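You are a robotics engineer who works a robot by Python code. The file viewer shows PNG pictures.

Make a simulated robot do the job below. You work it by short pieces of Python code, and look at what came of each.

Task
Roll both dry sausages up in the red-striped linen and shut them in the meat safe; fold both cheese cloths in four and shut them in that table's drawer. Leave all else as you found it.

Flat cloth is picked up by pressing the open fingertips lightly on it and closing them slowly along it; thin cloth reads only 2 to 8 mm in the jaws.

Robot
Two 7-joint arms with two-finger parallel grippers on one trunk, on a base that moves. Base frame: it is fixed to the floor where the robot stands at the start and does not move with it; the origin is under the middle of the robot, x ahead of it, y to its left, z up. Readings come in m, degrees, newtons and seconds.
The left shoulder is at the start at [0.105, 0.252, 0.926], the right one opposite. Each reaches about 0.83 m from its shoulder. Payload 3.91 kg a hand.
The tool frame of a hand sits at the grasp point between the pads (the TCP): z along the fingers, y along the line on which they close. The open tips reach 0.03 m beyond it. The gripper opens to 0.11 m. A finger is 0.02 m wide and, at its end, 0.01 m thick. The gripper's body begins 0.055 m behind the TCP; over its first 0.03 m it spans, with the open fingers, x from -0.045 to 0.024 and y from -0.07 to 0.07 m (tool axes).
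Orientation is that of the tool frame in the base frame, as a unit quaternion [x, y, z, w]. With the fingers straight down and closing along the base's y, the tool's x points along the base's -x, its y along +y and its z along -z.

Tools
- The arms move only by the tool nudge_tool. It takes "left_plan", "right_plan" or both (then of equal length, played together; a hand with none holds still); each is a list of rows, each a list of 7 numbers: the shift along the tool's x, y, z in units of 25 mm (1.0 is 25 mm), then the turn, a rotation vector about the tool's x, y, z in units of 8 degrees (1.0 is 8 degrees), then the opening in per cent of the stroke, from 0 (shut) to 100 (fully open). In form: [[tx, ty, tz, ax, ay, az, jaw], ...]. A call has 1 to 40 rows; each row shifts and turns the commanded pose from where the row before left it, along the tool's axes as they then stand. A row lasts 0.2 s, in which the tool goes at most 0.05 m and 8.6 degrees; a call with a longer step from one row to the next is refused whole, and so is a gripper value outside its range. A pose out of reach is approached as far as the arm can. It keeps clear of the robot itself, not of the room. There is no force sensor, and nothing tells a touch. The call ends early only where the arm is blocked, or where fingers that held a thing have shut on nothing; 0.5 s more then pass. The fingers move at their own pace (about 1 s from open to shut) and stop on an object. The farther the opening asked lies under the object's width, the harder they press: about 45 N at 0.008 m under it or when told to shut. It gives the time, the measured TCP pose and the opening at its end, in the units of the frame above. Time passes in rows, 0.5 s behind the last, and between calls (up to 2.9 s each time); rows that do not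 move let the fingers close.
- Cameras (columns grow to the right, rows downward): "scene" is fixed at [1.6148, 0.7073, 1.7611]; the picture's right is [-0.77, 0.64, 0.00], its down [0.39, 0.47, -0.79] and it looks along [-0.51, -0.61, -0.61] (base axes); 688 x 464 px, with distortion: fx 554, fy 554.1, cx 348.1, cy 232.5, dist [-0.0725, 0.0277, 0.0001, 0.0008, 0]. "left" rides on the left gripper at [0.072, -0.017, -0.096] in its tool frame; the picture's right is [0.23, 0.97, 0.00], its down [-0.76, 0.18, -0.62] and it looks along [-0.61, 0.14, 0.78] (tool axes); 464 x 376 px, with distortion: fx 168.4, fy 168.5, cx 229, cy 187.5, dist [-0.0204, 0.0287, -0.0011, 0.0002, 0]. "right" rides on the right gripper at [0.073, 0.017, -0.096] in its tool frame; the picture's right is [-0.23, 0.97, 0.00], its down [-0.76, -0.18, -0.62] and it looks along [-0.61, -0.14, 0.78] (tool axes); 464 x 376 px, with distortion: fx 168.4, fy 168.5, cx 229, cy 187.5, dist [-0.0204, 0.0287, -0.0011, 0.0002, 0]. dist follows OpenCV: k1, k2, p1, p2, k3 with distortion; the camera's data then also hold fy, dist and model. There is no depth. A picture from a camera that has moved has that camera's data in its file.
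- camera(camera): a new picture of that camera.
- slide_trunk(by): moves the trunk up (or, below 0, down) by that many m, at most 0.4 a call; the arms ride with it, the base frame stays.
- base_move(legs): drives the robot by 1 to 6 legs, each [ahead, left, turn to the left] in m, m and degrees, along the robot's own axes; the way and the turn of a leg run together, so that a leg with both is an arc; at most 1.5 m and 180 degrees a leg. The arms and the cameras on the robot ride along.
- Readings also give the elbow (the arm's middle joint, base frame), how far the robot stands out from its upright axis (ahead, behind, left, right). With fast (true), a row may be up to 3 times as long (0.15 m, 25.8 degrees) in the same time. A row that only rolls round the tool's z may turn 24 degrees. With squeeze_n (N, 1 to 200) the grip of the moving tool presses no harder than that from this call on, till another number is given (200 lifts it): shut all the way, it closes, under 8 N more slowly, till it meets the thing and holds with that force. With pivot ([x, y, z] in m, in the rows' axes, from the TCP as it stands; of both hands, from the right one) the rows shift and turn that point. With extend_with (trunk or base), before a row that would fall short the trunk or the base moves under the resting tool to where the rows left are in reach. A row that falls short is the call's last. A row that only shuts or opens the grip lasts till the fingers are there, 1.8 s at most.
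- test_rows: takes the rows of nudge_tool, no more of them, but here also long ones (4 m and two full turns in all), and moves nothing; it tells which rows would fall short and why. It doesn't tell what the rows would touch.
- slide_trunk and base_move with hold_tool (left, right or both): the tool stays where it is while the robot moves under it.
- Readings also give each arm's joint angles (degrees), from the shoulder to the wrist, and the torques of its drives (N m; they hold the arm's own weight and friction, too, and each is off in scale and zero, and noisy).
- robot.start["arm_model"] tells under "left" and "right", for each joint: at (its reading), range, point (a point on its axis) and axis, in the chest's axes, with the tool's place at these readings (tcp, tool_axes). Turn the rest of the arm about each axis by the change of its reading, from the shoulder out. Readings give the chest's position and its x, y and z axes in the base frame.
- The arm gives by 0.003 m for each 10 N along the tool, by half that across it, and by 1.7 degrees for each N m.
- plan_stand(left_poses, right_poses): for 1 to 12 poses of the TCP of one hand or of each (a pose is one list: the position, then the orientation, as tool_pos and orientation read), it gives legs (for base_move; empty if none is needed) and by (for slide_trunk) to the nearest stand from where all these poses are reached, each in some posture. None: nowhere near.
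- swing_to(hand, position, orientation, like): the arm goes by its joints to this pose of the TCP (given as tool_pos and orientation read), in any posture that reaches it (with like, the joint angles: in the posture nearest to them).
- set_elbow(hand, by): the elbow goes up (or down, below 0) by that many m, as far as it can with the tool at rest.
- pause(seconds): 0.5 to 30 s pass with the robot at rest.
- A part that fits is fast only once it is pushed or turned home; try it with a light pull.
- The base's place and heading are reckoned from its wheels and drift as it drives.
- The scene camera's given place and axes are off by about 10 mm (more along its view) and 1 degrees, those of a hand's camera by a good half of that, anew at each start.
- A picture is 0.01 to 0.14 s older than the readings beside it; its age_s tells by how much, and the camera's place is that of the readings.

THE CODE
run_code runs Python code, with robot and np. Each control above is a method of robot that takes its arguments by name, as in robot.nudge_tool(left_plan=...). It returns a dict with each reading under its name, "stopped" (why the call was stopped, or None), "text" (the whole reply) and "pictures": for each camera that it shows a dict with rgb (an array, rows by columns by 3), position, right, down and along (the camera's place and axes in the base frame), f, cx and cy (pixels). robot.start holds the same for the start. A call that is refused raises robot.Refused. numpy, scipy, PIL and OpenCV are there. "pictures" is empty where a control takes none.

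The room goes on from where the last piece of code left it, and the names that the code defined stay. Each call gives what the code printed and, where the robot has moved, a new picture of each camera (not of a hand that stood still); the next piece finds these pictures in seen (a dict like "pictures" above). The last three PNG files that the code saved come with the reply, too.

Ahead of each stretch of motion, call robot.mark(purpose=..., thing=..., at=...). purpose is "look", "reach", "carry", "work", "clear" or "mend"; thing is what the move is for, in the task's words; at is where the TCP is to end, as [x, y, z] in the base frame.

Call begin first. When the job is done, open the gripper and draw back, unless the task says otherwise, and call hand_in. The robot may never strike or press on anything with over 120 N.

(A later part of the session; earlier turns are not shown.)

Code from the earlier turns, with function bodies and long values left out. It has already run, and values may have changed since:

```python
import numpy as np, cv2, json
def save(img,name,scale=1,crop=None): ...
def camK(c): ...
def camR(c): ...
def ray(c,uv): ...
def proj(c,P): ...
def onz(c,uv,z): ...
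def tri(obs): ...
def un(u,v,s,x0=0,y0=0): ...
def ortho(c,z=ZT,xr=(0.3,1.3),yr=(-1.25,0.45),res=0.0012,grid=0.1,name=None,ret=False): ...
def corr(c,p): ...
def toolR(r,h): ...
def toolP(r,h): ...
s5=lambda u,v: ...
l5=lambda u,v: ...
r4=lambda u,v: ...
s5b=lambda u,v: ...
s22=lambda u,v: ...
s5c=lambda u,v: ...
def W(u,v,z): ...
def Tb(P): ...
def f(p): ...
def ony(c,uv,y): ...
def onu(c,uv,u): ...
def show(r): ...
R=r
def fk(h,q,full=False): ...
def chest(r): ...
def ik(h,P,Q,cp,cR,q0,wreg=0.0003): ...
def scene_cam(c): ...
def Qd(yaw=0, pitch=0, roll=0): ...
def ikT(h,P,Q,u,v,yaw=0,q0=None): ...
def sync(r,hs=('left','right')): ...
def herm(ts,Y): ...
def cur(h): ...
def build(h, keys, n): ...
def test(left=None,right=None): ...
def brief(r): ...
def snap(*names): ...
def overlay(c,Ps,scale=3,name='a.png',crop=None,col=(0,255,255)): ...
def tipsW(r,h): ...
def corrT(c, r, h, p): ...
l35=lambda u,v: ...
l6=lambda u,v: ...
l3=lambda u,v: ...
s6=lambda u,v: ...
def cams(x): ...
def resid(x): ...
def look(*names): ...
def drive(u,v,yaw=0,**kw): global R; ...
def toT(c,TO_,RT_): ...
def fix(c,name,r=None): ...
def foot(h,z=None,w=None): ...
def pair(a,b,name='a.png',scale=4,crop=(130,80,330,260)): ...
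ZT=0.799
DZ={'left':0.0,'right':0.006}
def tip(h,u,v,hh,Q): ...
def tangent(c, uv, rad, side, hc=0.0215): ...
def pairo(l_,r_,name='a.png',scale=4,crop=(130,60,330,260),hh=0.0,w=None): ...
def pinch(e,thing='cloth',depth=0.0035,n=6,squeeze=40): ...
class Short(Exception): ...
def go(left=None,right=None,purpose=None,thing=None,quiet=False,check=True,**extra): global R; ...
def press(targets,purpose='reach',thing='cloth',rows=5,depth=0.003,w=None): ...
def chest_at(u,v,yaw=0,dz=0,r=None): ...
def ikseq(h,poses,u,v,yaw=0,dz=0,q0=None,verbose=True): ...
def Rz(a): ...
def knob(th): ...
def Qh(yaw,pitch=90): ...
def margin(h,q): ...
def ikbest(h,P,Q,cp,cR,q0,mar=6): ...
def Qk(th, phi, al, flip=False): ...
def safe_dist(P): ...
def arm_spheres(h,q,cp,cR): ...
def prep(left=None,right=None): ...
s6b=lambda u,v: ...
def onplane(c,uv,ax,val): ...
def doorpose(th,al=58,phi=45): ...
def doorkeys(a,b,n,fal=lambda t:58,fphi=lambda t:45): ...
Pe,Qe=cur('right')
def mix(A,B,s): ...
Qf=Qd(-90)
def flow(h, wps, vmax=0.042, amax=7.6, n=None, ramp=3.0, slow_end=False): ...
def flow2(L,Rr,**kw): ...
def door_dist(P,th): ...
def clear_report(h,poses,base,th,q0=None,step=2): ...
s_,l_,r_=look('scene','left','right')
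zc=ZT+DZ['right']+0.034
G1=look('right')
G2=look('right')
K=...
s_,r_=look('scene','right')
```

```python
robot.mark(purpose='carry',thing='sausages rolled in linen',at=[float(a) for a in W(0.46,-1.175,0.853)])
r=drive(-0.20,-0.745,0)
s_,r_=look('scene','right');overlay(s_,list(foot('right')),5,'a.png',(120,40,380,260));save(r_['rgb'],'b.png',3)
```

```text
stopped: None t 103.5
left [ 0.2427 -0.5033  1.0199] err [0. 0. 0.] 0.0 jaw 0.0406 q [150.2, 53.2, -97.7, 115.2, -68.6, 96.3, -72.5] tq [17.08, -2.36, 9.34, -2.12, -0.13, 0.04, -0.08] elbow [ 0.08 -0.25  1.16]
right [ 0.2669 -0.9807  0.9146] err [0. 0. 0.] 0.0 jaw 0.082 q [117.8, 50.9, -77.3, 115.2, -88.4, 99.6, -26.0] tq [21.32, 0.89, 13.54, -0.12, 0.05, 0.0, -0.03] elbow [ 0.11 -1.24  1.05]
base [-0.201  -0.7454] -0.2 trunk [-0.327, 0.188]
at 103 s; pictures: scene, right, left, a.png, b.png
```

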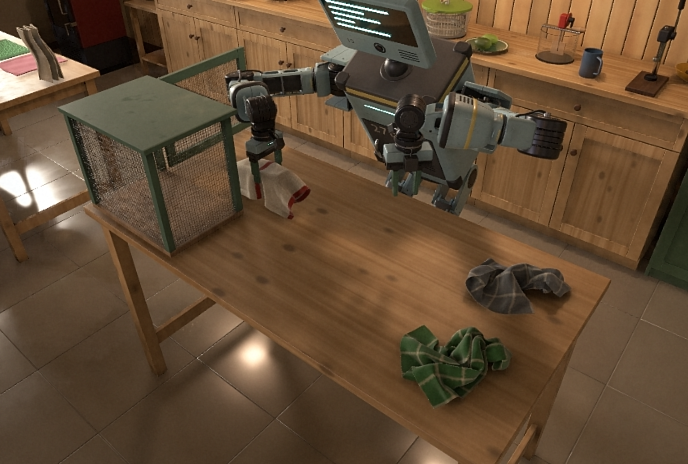

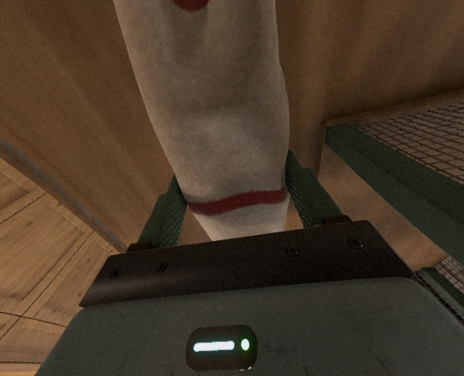

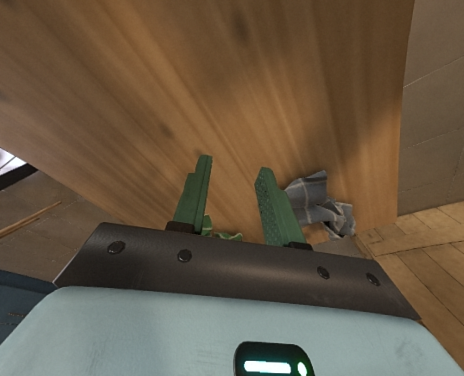

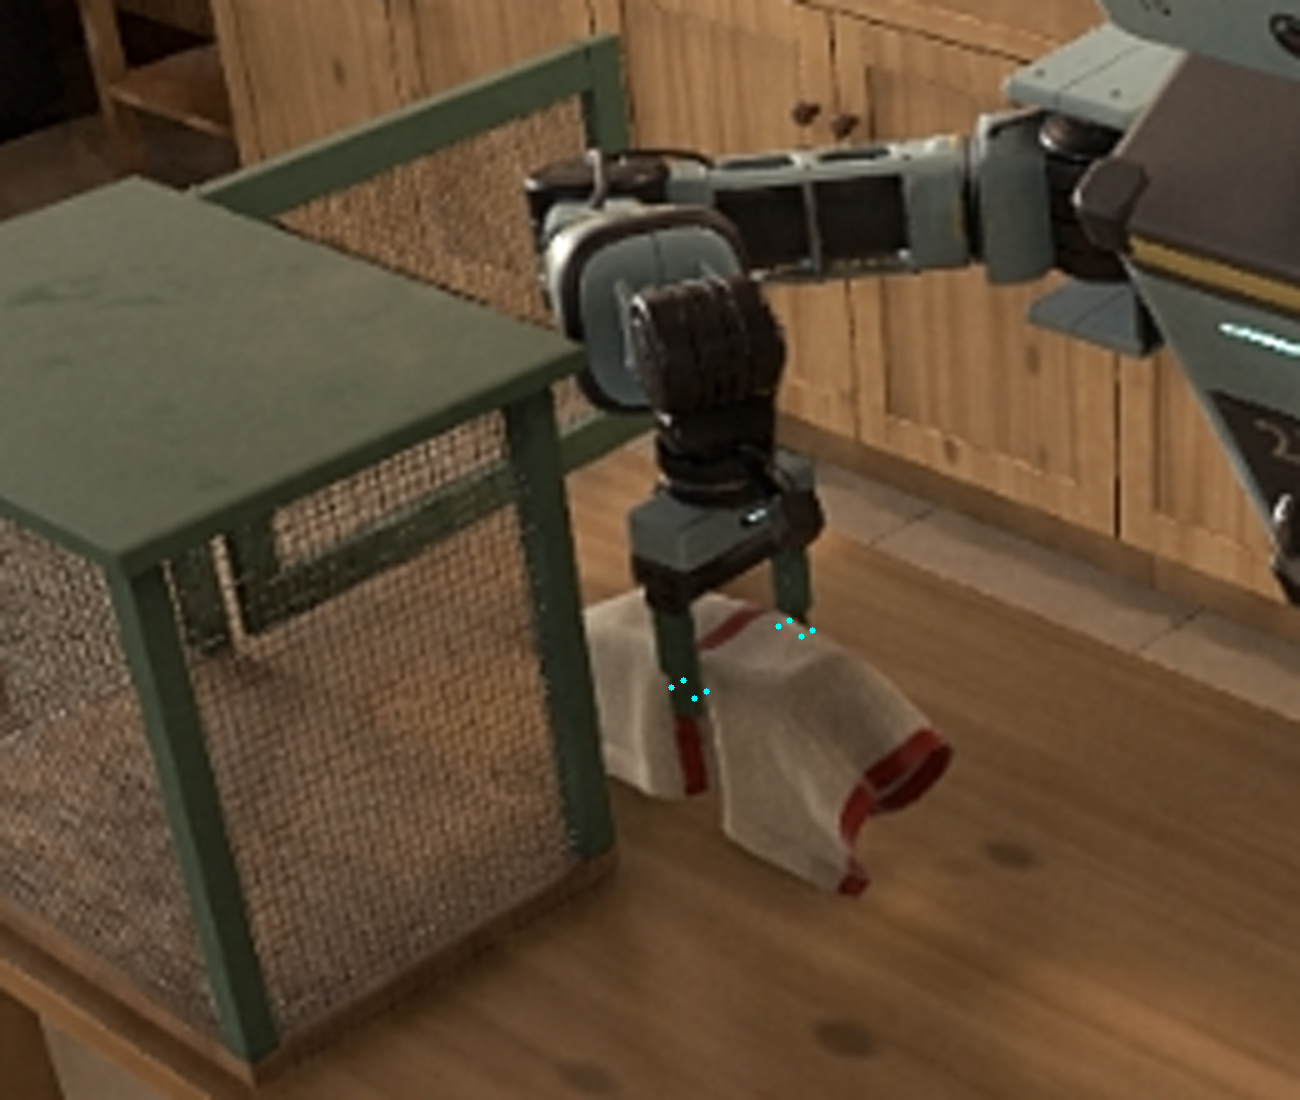

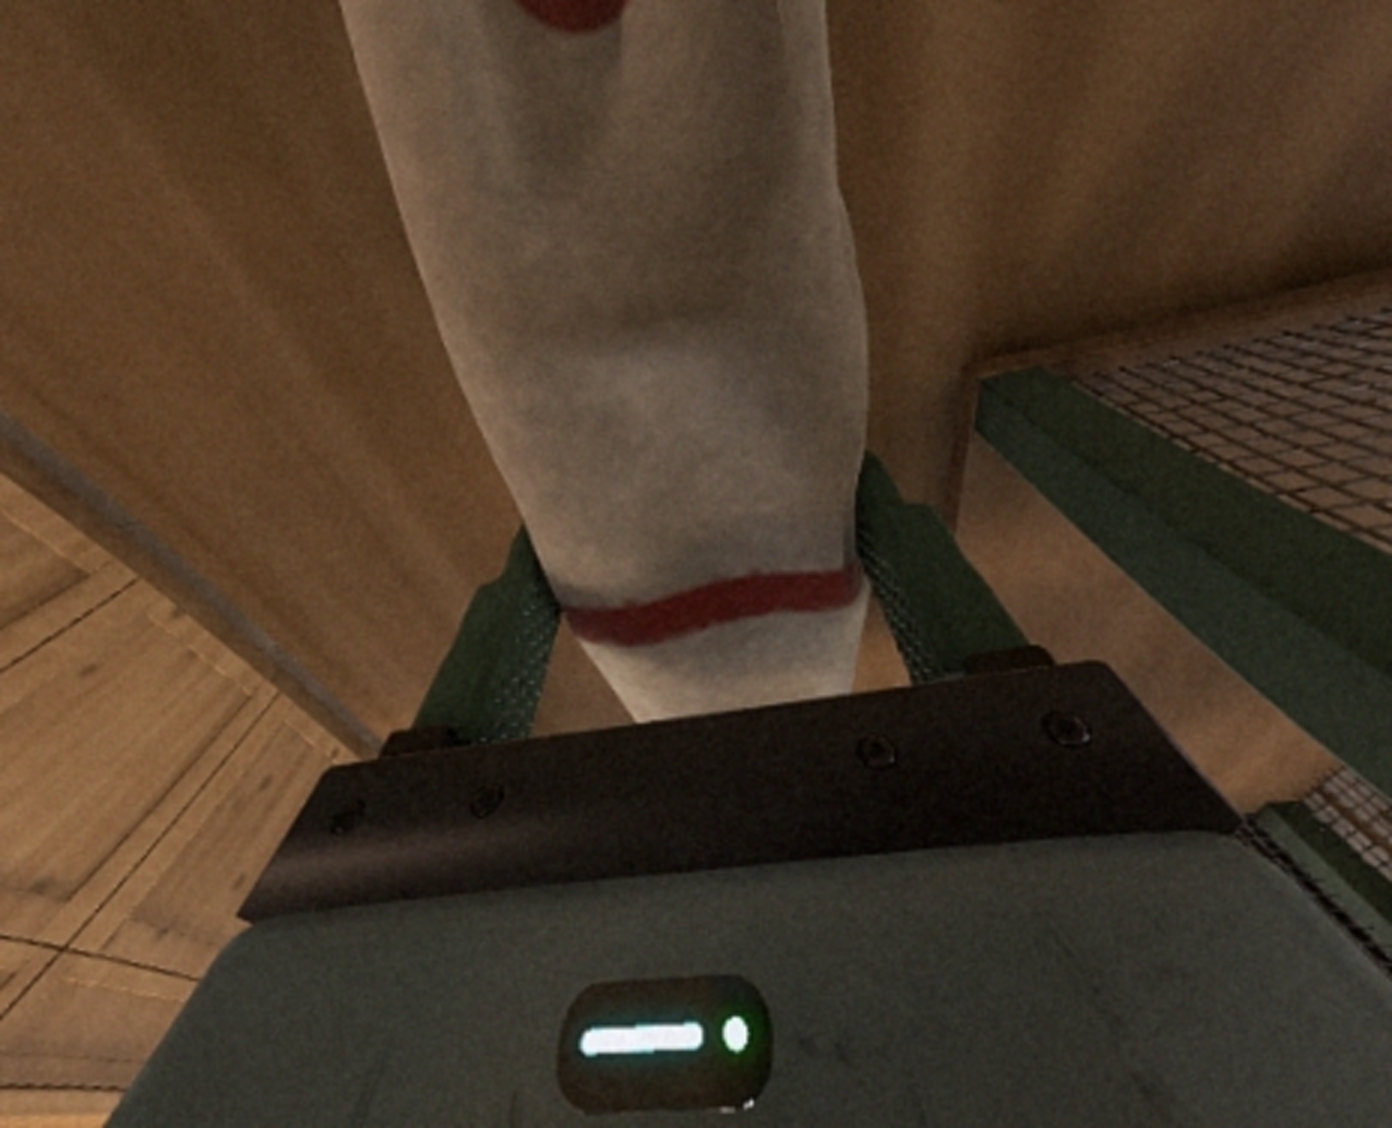

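```python
zr=ZT+DZ['right']
print('board corner on table',onz(r_,l3(968,360),zr),'post outer',[onz(r_,l3(980,380),zr+d).round(4) for d in(.012,.016,.02)],'post inner',onz(r_,l3(973,428),zr+.016),'back right post',onz(r_,l3(1270,802),zr+.016))
# forearm shell size from the scene picture
cp,cR=chest_at(-0.201,-0.7454,-0.2);q=np.array(R['right_joint angles']);P,Q,pts=fk('right',q,True);pts=cp+pts@cR.T;el,wr=pts[3],pts[5]
ax=(wr-el)/np.linalg.norm(wr-el);sd=np.cross([0,0,1],ax);sd/=np.linalg.norm(sd);up=np.cross(ax,sd)
ring=[wr-ax*0.075+sd*a+up*b+np.array([0,0,-0.012]) for a,b in[(.06,0),(-.06,0),(0,.06),(0,-.06),(0,0)]]+[wr+np.array([0,0,-0.012])+np.array([0,0,0.037])]
overlay(s_,ring,8,'a.png',(210,60,320,150));print(el,wr)
def roof_gap(c,rr):
    # spheres against roof slab and the two front posts
    out=[]
    for lo,hi in [((0.35,-1.39,1.122),(0.67,-0.975,1.14)),((0.378,-1.007,0.8),(0.40,-0.985,1.13)),((0.378,-1.38,0.8),(0.40,-1.358,1.13))]:
        out.append(round(float((np.linalg.norm(c-np.clip(c,lo,hi),axis=1)-rr).min()),3))
    return out
q=np.array(R['right_joint angles'])
for P,p in [((0.30,-1.10,0.885),0),((0.315,-1.175,0.872),0),((0.36,-1.18,0.868),5),((0.41,-1.18,0.866),10),((0.465,-1.18,0.864),12),((0.47,-1.18,0.856),10),((0.465,-1.18,0.90),20)]:
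    q,e=ikbest('right',P,Qd(-90,p),cp,cR,q,mar=0);c,rr=arm_spheres('right',q,cp,cR);rr[4]=0.04;print(P,p,q.round(0),round(e,1),'door',(door_dist(c,93)-rr).min().round(3),'roof,posts',roof_gap(c,rr),c[0].round(2))
```

```text
board corner on table [ 0.3764 -0.9849  0.805 ] post outer [array([ 0.3761, -0.9888,  0.817 ]), array([ 0.3741, -0.987 ,  0.821 ]), array([ 0.3721, -0.9851,  0.825 ])] post inner [ 0.3739 -1.0062  0.821 ] back right post [ 0.6186 -1.3669  0.821 ]
[ 0.1068 -1.2395  1.0523] [ 0.2667 -0.9806  1.1045]
(0.3, -1.1, 0.885) 0 [115.  63. -79. 105. -92.  96. -48.] 0.0 door 0.03 roof,posts [0.029, 0.051, 0.184] [ 0.05 -1.28  1.05]
(0.315, -1.175, 0.872) 0 [114.  67. -79.  96. -93.  93. -62.] 0.0 door 0.018 roof,posts [0.029, 0.08, 0.137] [ 0.03 -1.29  1.05]
(0.36, -1.18, 0.868) 5 [113.  63. -79.  88. -96.  89. -65.] 0.0 door 0.03 roof,posts [0.025, 0.069, 0.119] [ 0.05 -1.28  1.04]
(0.41, -1.18, 0.866) 10 [114.  57. -79.  79. -99.  84. -69.] 0.0 door 0.048 roof,posts [0.022, 0.065, 0.106] [ 0.08 -1.26  1.04]
(0.465, -1.18, 0.864) 12 [ 115.   47.  -79.   62. -100.   81.  -76.] 0.0 door 0.083 roof,posts [0.006, 0.075, 0.1] [ 0.12 -1.22  1.04]
(0.47, -1.18, 0.856) 10 [115.  45. -79.  57. -99.  82. -78.] 0.0 door 0.094 roof,posts [0.011, 0.078, 0.101] [ 0.13 -1.21  1.04]
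(0.465, -1.18, 0.9) 20 [ 116.   52.  -77.   71. -102.   78.  -72.] 0.0 door 0.063 roof,posts [-0.008, 0.069, 0.101] [ 0.1  -1.25  1.05]
at 103 s; pictures: a.png
```

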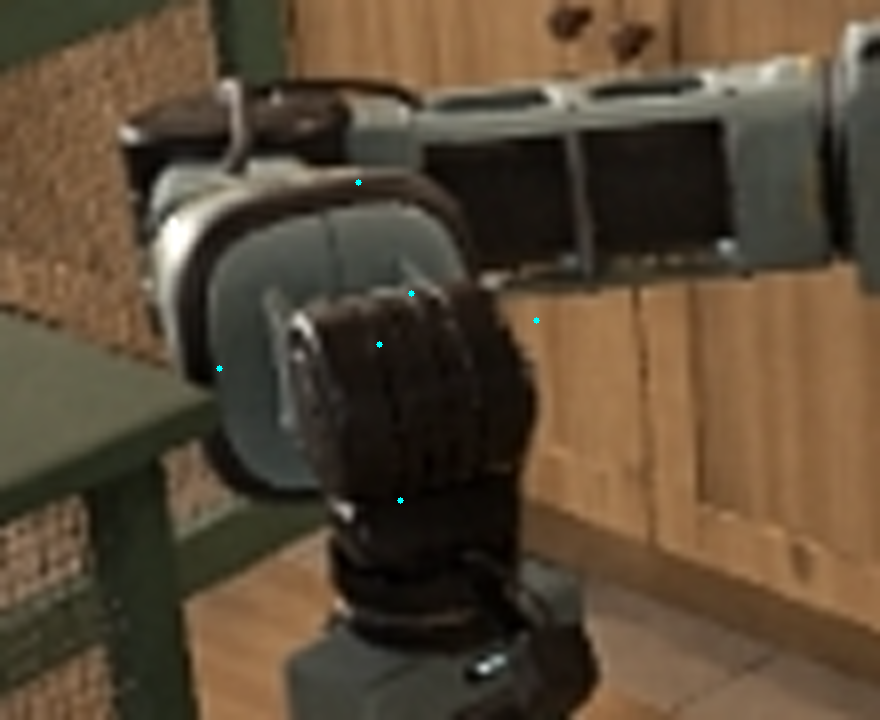

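```python
K=flow('right',[((0.290,-1.05,0.885),None,None),((0.318,-1.13,0.873),None,None),((0.335,-1.180,0.870),None,None)],vmax=0.024,ramp=4)
r=go(right=K,purpose='carry',thing='sausages rolled in linen')
s_,r_=look('scene','right');save(s_['rgb'],'a.png',5,(80,40,340,260));save(r_['rgb'],'b.png',3)
```

```text
stopped: None t 106.7
left [ 0.2425 -0.5023  1.0199] err [-0.0002  0.001   0.    ] 0.1 jaw 0.0406 q [150.2, 53.2, -97.6, 115.2, -68.6, 96.4, -72.5] tq [16.97, -2.26, 9.36, -2.2, -0.08, 0.07, -0.14] elbow [ 0.08 -0.25  1.16]
right [ 0.3346 -1.1789  0.871 ] err [-0.0004  0.0011  0.001 ] 0.3 jaw 0.082 q [113.7, 64.1, -78.8, 90.5, -93.8, 93.6, -64.1] tq [20.98, 1.82, 13.73, 0.05, -0.17, -0.08, -0.05] elbow [ 0.05 -1.28  1.04]
base [-0.201  -0.7452] -0.2 trunk [-0.327, 0.188]
at 107 s; pictures: scene, right, a.png, b.png
```

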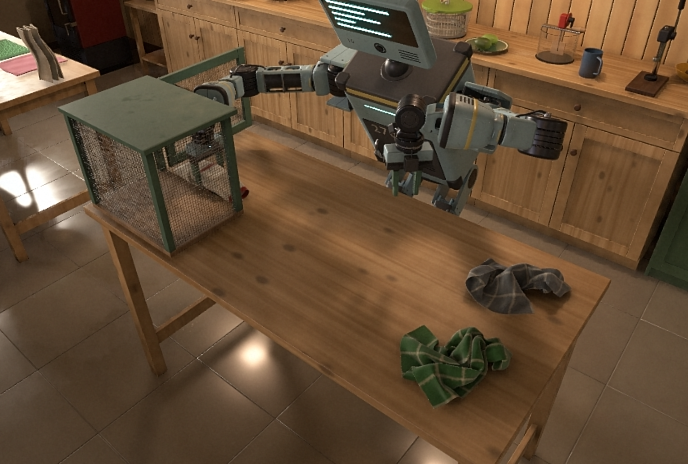

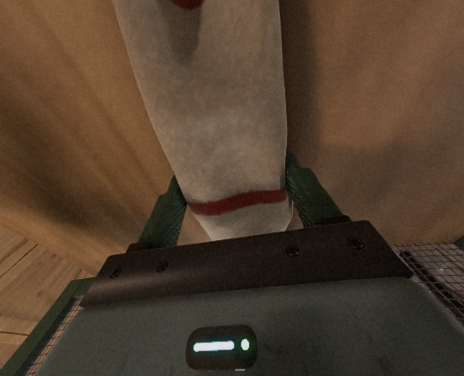

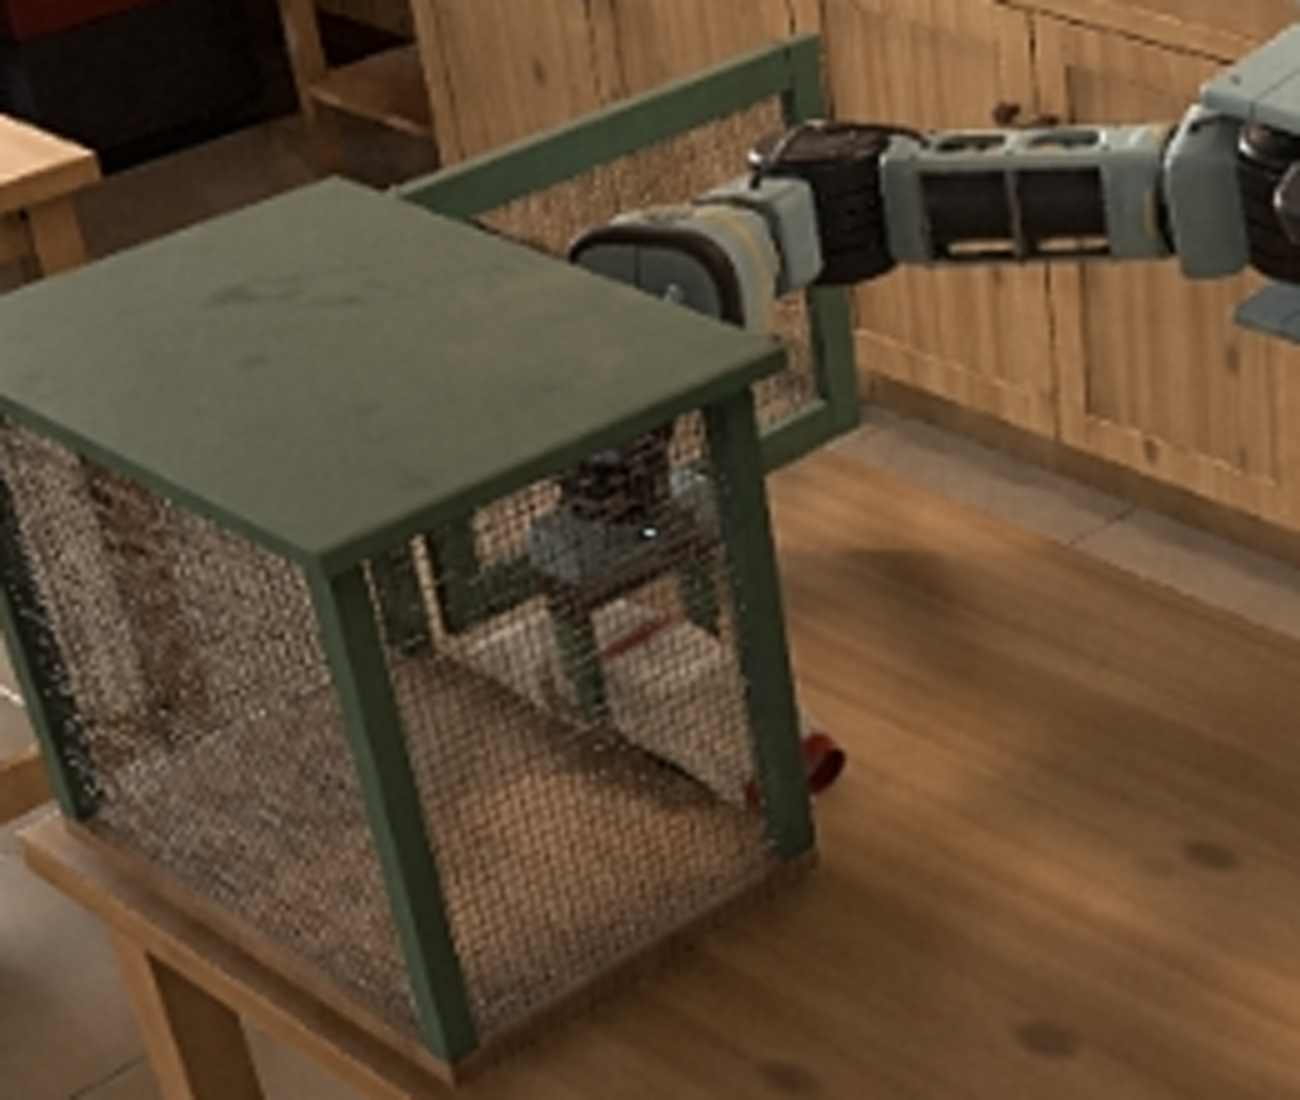

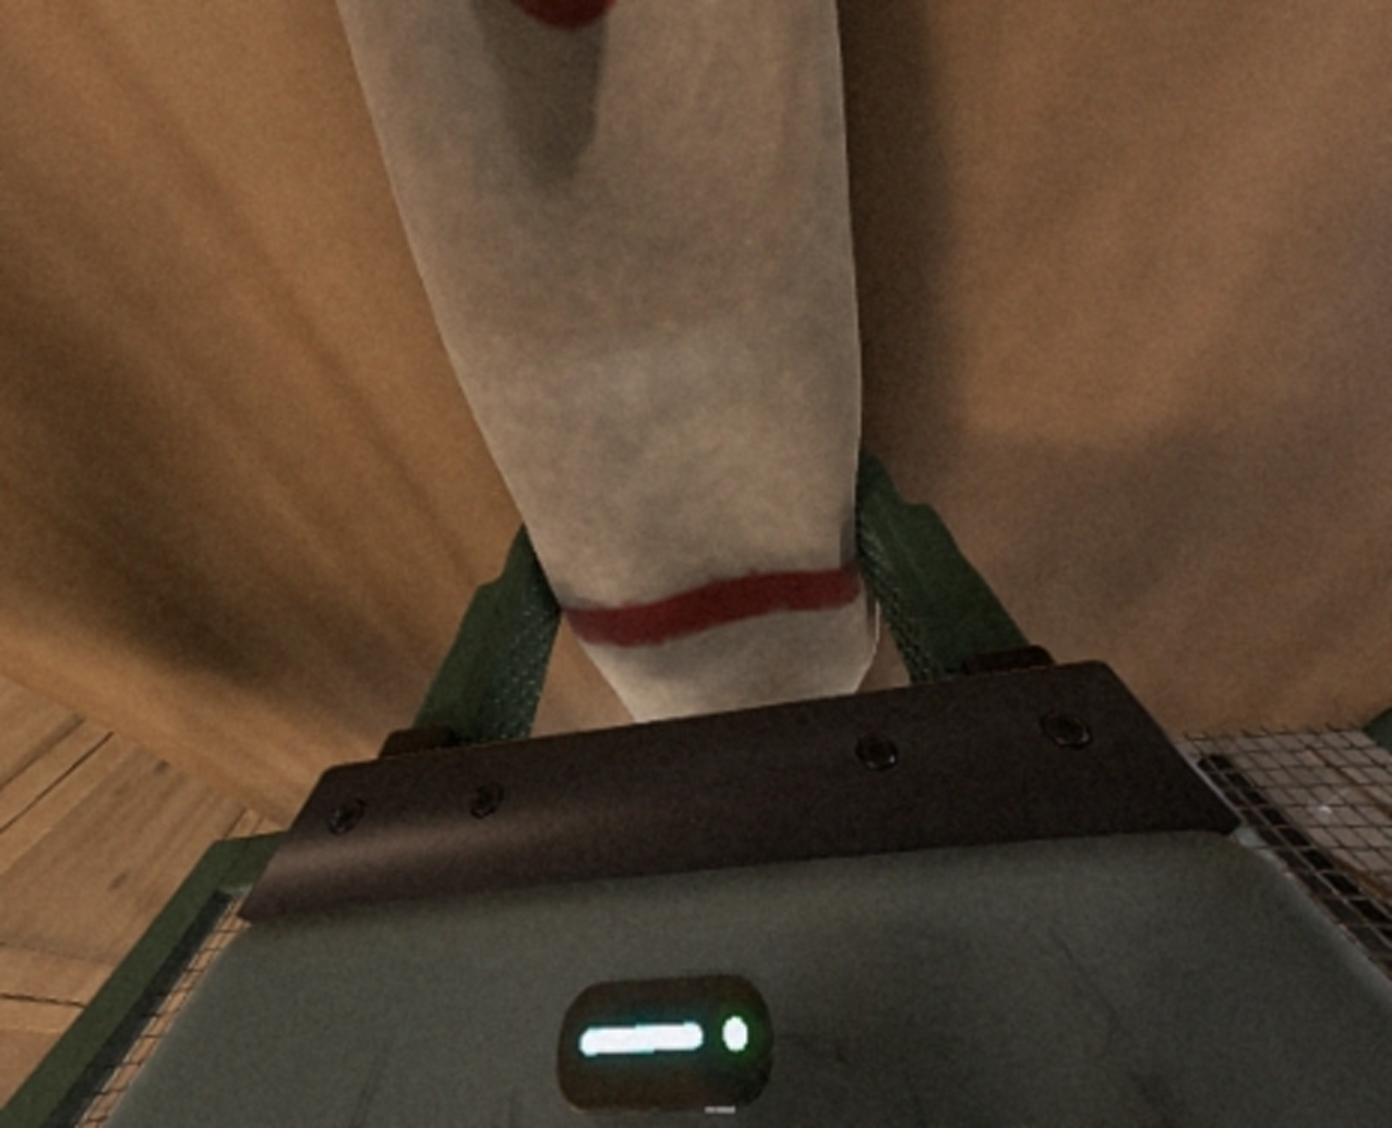

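```python
K=flow('right',[((0.385,-1.181,0.869),Qd(-90,4),None),((0.43,-1.181,0.868),Qd(-90,10),None),((0.468,-1.181,0.865),Qd(-90,12),None),((0.474,-1.181,0.859),Qd(-90,11),None)],vmax=0.013,ramp=2,slow_end=True)
r=go(right=K,purpose='carry',thing='sausages rolled in linen')
s_,r_=look('scene','right');save(s_['rgb'],'a.png',6,(80,60,300,260));save(r_['rgb'],'b.png',3)
```

```text
stopped: None t 109.8
left [ 0.2414 -0.5019  1.0204] err [-0.0013  0.0014  0.0005] 0.0 jaw 0.0406 q [150.2, 53.2, -97.6, 115.2, -68.6, 96.4, -72.5] tq [17.01, -1.99, 9.51, -2.01, -0.08, 0.0, -0.08] elbow [ 0.08 -0.25  1.16]
right [ 0.4731 -1.18    0.8657] err [-0.0009  0.001   0.0067] 0.2 jaw 0.0824 q [114.7, 44.5, -76.9, 56.7, -100.9, 82.9, -78.6] tq [20.9, 0.32, 7.59, 0.57, -0.01, -0.89, -0.04] elbow [ 0.13 -1.21  1.04]
base [-0.2011 -0.7451] -0.2 trunk [-0.327, 0.188]
at 110 s; pictures: scene, right, a.png, b.png
```

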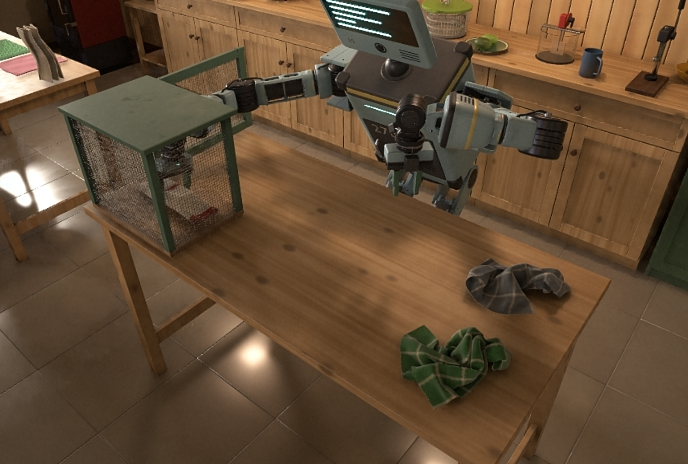

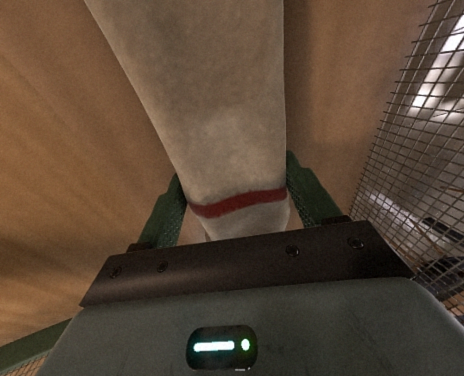

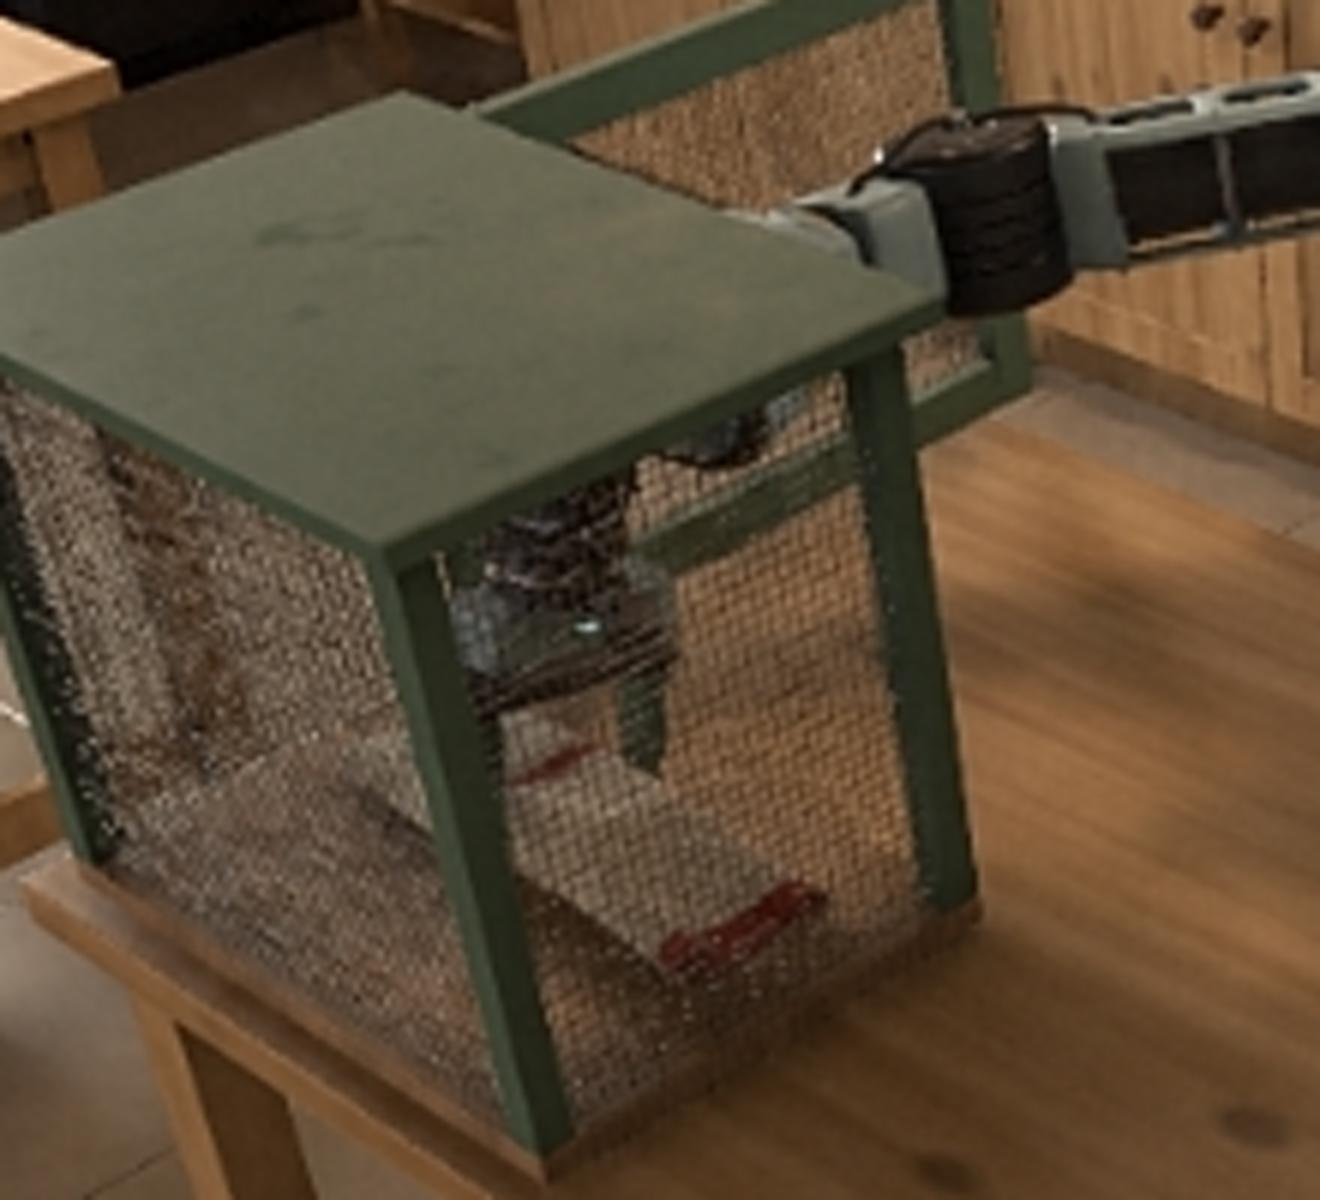

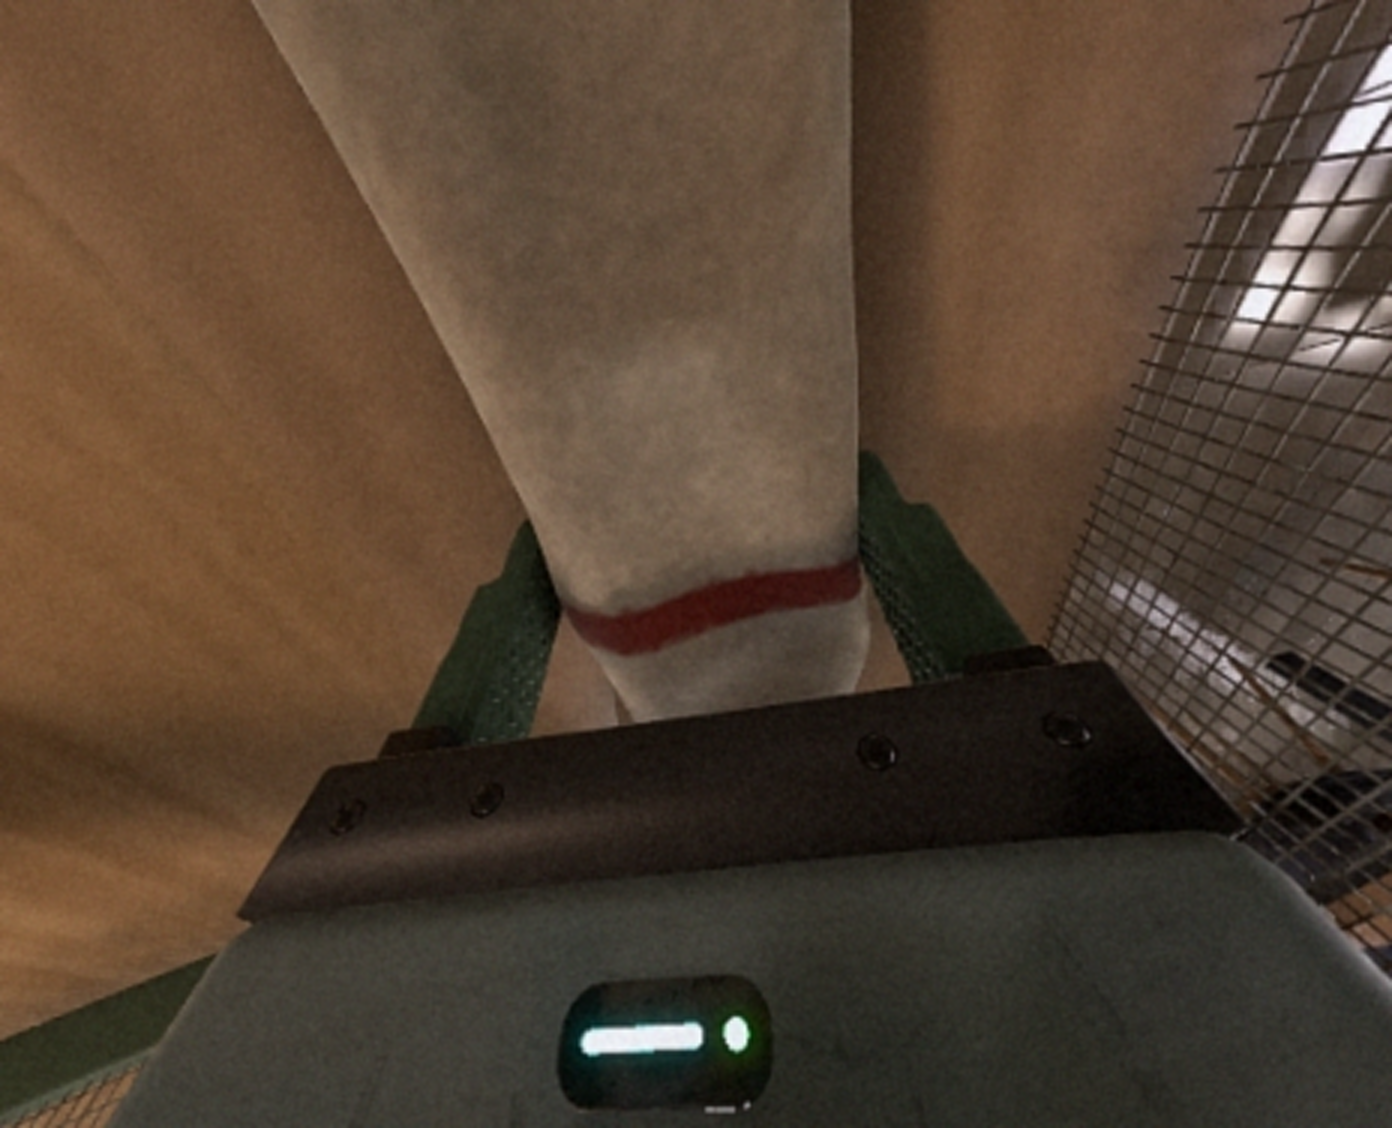

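```python
r=go(right=[(3,(0.476,-1.181,0.862),Qd(-90,5),None)],purpose='carry',thing='sausages rolled in linen')
r=go(right=[(1,None,None,0.11)],purpose='clear',thing='sausages rolled in linen',quiet=True)
s_,r_=look('scene','right');save(r_['rgb'],'b.png',3)
W_=[((0.470,-1.181,0.876),Qd(-90,18),None),((0.457,-1.181,0.897),Qd(-90,33),None),((0.40,-1.175,0.908),Qd(-90,30),None),((0.33,-1.15,0.925),Qd(-90,20),None),((0.27,-1.09,0.94),Qd(-90,10),0.08)]
K=flow('right',W_,vmax=0.025,amax=5);kw,ps=prep(right=K)
cp,cR=chest_at(-0.201,-0.7454,-0.2);q=np.array(R['right_joint angles'])
for P,Q,j in ps['right']:
    q,e=ikbest('right',P,Q,cp,cR,q,mar=0);c,rr=arm_spheres('right',q,cp,cR);rr[4]=0.04;rr[2:4]=0.062;rr[0]=0.052;print(P.round(3),round(e,1),'door',(door_dist(c,93)-rr).min().round(3),'roof,posts',roof_gap(c,rr),c[0].round(2),'far tip',(P+Q@[0,0.055,0.03]).round(3))
```

```text
stopped: None t 110.5
left [ 0.2426 -0.5019  1.02  ] err [-0.0001  0.0014  0.0001] 0.1 jaw 0.0406 q [150.2, 53.2, -97.6, 115.2, -68.6, 96.4, -72.5] tq [17.61, -2.29, 9.21, -2.16, -0.08, -0.02, -0.11] elbow [ 0.08 -0.25  1.16]
right [ 0.4763 -1.1795  0.8654] err [0.0003 0.0015 0.0034] 0.6 jaw 0.082 q [116.4, 39.4, -77.7, 47.2, -99.9, 87.7, -83.0] tq [24.04, 0.89, 7.29, 1.29, 0.22, 0.44, -0.03] elbow [ 0.15 -1.19  1.04]
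base [-0.201  -0.7452] -0.1 trunk [-0.327, 0.188]
[ 0.476 -1.181  0.864] 0.0 door 0.109 roof,posts [0.011, 0.085, 0.112] [ 0.15 -1.19  1.04] far tip [ 0.534 -1.181  0.84 ]
[ 0.474 -1.181  0.867] 0.0 door 0.103 roof,posts [0.01, 0.082, 0.109] [ 0.13 -1.21  1.04] far tip [ 0.534 -1.181  0.847]
[ 0.472 -1.181  0.872] 0.0 door 0.091 roof,posts [0.011, 0.076, 0.107] [ 0.12 -1.23  1.04] far tip [ 0.533 -1.181  0.857]
[ 0.469 -1.181  0.878] 0.0 door 0.076 roof,posts [0.015, 0.072, 0.108] [ 0.1  -1.24  1.03] far tip [ 0.531 -1.181  0.868]
[ 0.467 -1.181  0.884] 0.0 door 0.064 roof,posts [0.023, 0.069, 0.111] [ 0.09 -1.25  1.03] far tip [ 0.529 -1.181  0.879]
[ 0.463 -1.181  0.89 ] 0.0 door 0.054 roof,posts [0.026, 0.067, 0.116] [ 0.07 -1.26  1.03] far tip [ 0.526 -1.181  0.891]
[ 0.453 -1.181  0.899] 0.0 door 0.043 roof,posts [0.023, 0.066, 0.124] [ 0.06 -1.28  1.03] far tip [ 0.515 -1.181  0.903]
[ 0.429 -1.179  0.903] 0.0 door 0.034 roof,posts [0.02, 0.064, 0.135] [ 0.04 -1.29  1.04] far tip [ 0.492 -1.179  0.906]
[ 0.405 -1.176  0.907] 0.0 door 0.026 roof,posts [0.025, 0.064, 0.137] [ 0.03 -1.3   1.04] far tip [ 0.468 -1.176  0.909]
[ 0.382 -1.171  0.912] 0.0 door 0.02 roof,posts [0.031, 0.068, 0.142] [ 0.01 -1.3   1.04] far tip [ 0.445 -1.171  0.912]
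[ 0.36  -1.164  0.918] 0.0 door 0.017 roof,posts [0.037, 0.071, 0.149] [ 0.01 -1.3   1.05] far tip [ 0.422 -1.164  0.913]
[ 0.338 -1.154  0.923] 0.0 door 0.016 roof,posts [0.044, 0.075, 0.16] [ 0.   -1.31  1.05] far tip [ 0.4   -1.154  0.915]
[ 0.318 -1.142  0.928] 0.0 door 0.015 roof,posts [0.052, 0.08, 0.175] [ 0.   -1.31  1.05] far tip [ 0.38  -1.142  0.917]
[ 0.3   -1.127  0.932] 0.0 door 0.016 roof,posts [0.06, 0.085, 0.193] [ 0.01 -1.31  1.06] far tip [ 0.361 -1.127  0.918]
[ 0.284 -1.109  0.936] 0.0 door 0.018 roof,posts [0.067, 0.091, 0.213] [ 0.01 -1.3   1.06] far tip [ 0.344 -1.109  0.919]
[ 0.274 -1.097  0.939] 0.0 door 0.021 roof,posts [0.071, 0.089, 0.225] [ 0.02 -1.3   1.06] far tip [ 0.334 -1.097  0.92 ]
[ 0.27 -1.09  0.94] 0.0 door 0.022 roof,posts [0.073, 0.086, 0.229] [ 0.02 -1.3   1.06] far tip [ 0.329 -1.09   0.92 ]
at 111 s; pictures: scene, right, b.png
```

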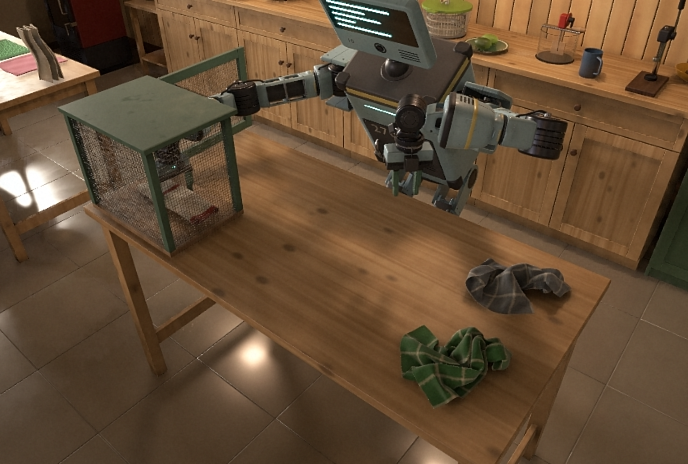

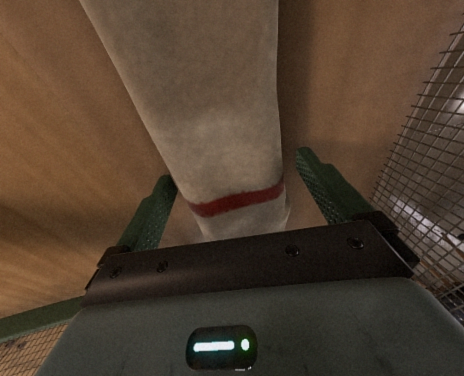

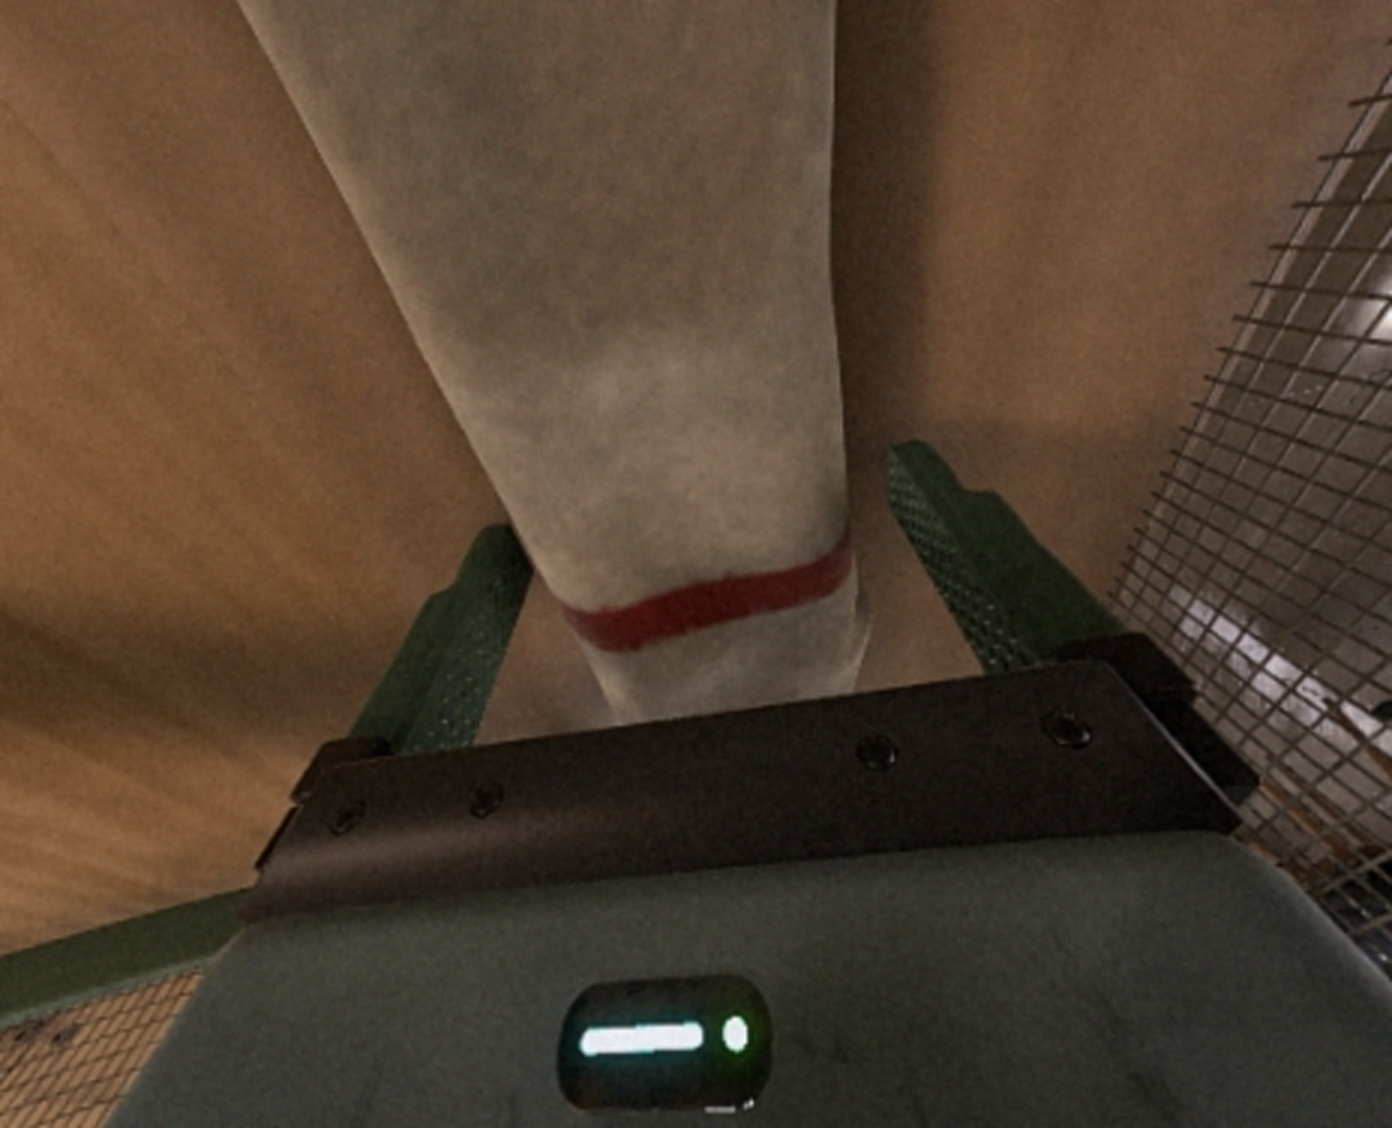

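```python
W_=[((0.470,-1.181,0.878),Qd(-90,18),None),((0.457,-1.176,0.900),Qd(-90,33),None),((0.405,-1.155,0.912),Qd(-90,27),None),((0.33,-1.12,0.925),Qd(-90,16),None)]
r=go(right=flow('right',W_,vmax=0.025,amax=5),purpose='clear',thing='sausages rolled in linen')
RS=look('right')
robot.mark(purpose='reach',thing='meat safe door knob',at=[float(a) for a in W(*Pe)])
r=drive(-0.285,-0.615,0)
s_,r_=look('scene','right');save(s_['rgb'],'a.png',6,(80,40,300,260));save(RS['rgb'],'b.png',3);save(r_['rgb'],'c.png',3)
```

```text
stopped: None t 114.6
left [ 0.2423 -0.5022  1.0202] err [-0.0004  0.0011  0.0003] 0.1 jaw 0.0406 q [150.2, 53.2, -97.6, 115.2, -68.6, 96.3, -72.5] tq [17.22, -2.1, 9.32, -2.33, -0.13, 0.04, -0.08] elbow [ 0.08 -0.25  1.16]
right [ 0.3293 -1.1199  0.9256] err [-0.0007  0.0001  0.0006] 0.2 jaw 0.11 q [115.0, 67.3, -73.4, 108.5, -99.7, 88.2, -49.9] tq [17.65, 1.3, 12.48, -0.17, -0.08, -0.13, -0.04] elbow [ 0.03 -1.29  1.05]
base [-0.201  -0.7452] -0.2 trunk [-0.327, 0.188]
stopped: None t 116.8
left [ 0.1571 -0.3696  1.02  ] err [0. 0. 0.] 0.0 jaw 0.0406 q [150.2, 53.2, -97.6, 115.2, -68.6, 96.3, -72.5] tq [17.11, -1.8, 9.15, -2.15, -0.13, 0.0, -0.08] elbow [-0.01 -0.11  1.16]
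right [ 0.2469 -0.9864  0.9258] err [0. 0. 0.] 0.0 jaw 0.11 q [115.0, 67.2, -73.4, 108.6, -99.9, 88.3, -49.8] tq [16.65, 2.09, 12.15, 0.0, -0.24, -0.3, 0.0] elbow [-0.05 -1.16  1.05]
base [-0.288  -0.6158] 0.4 trunk [-0.327, 0.188]
at 117 s; pictures: scene, right, left, a.png, b.png, c.png
```

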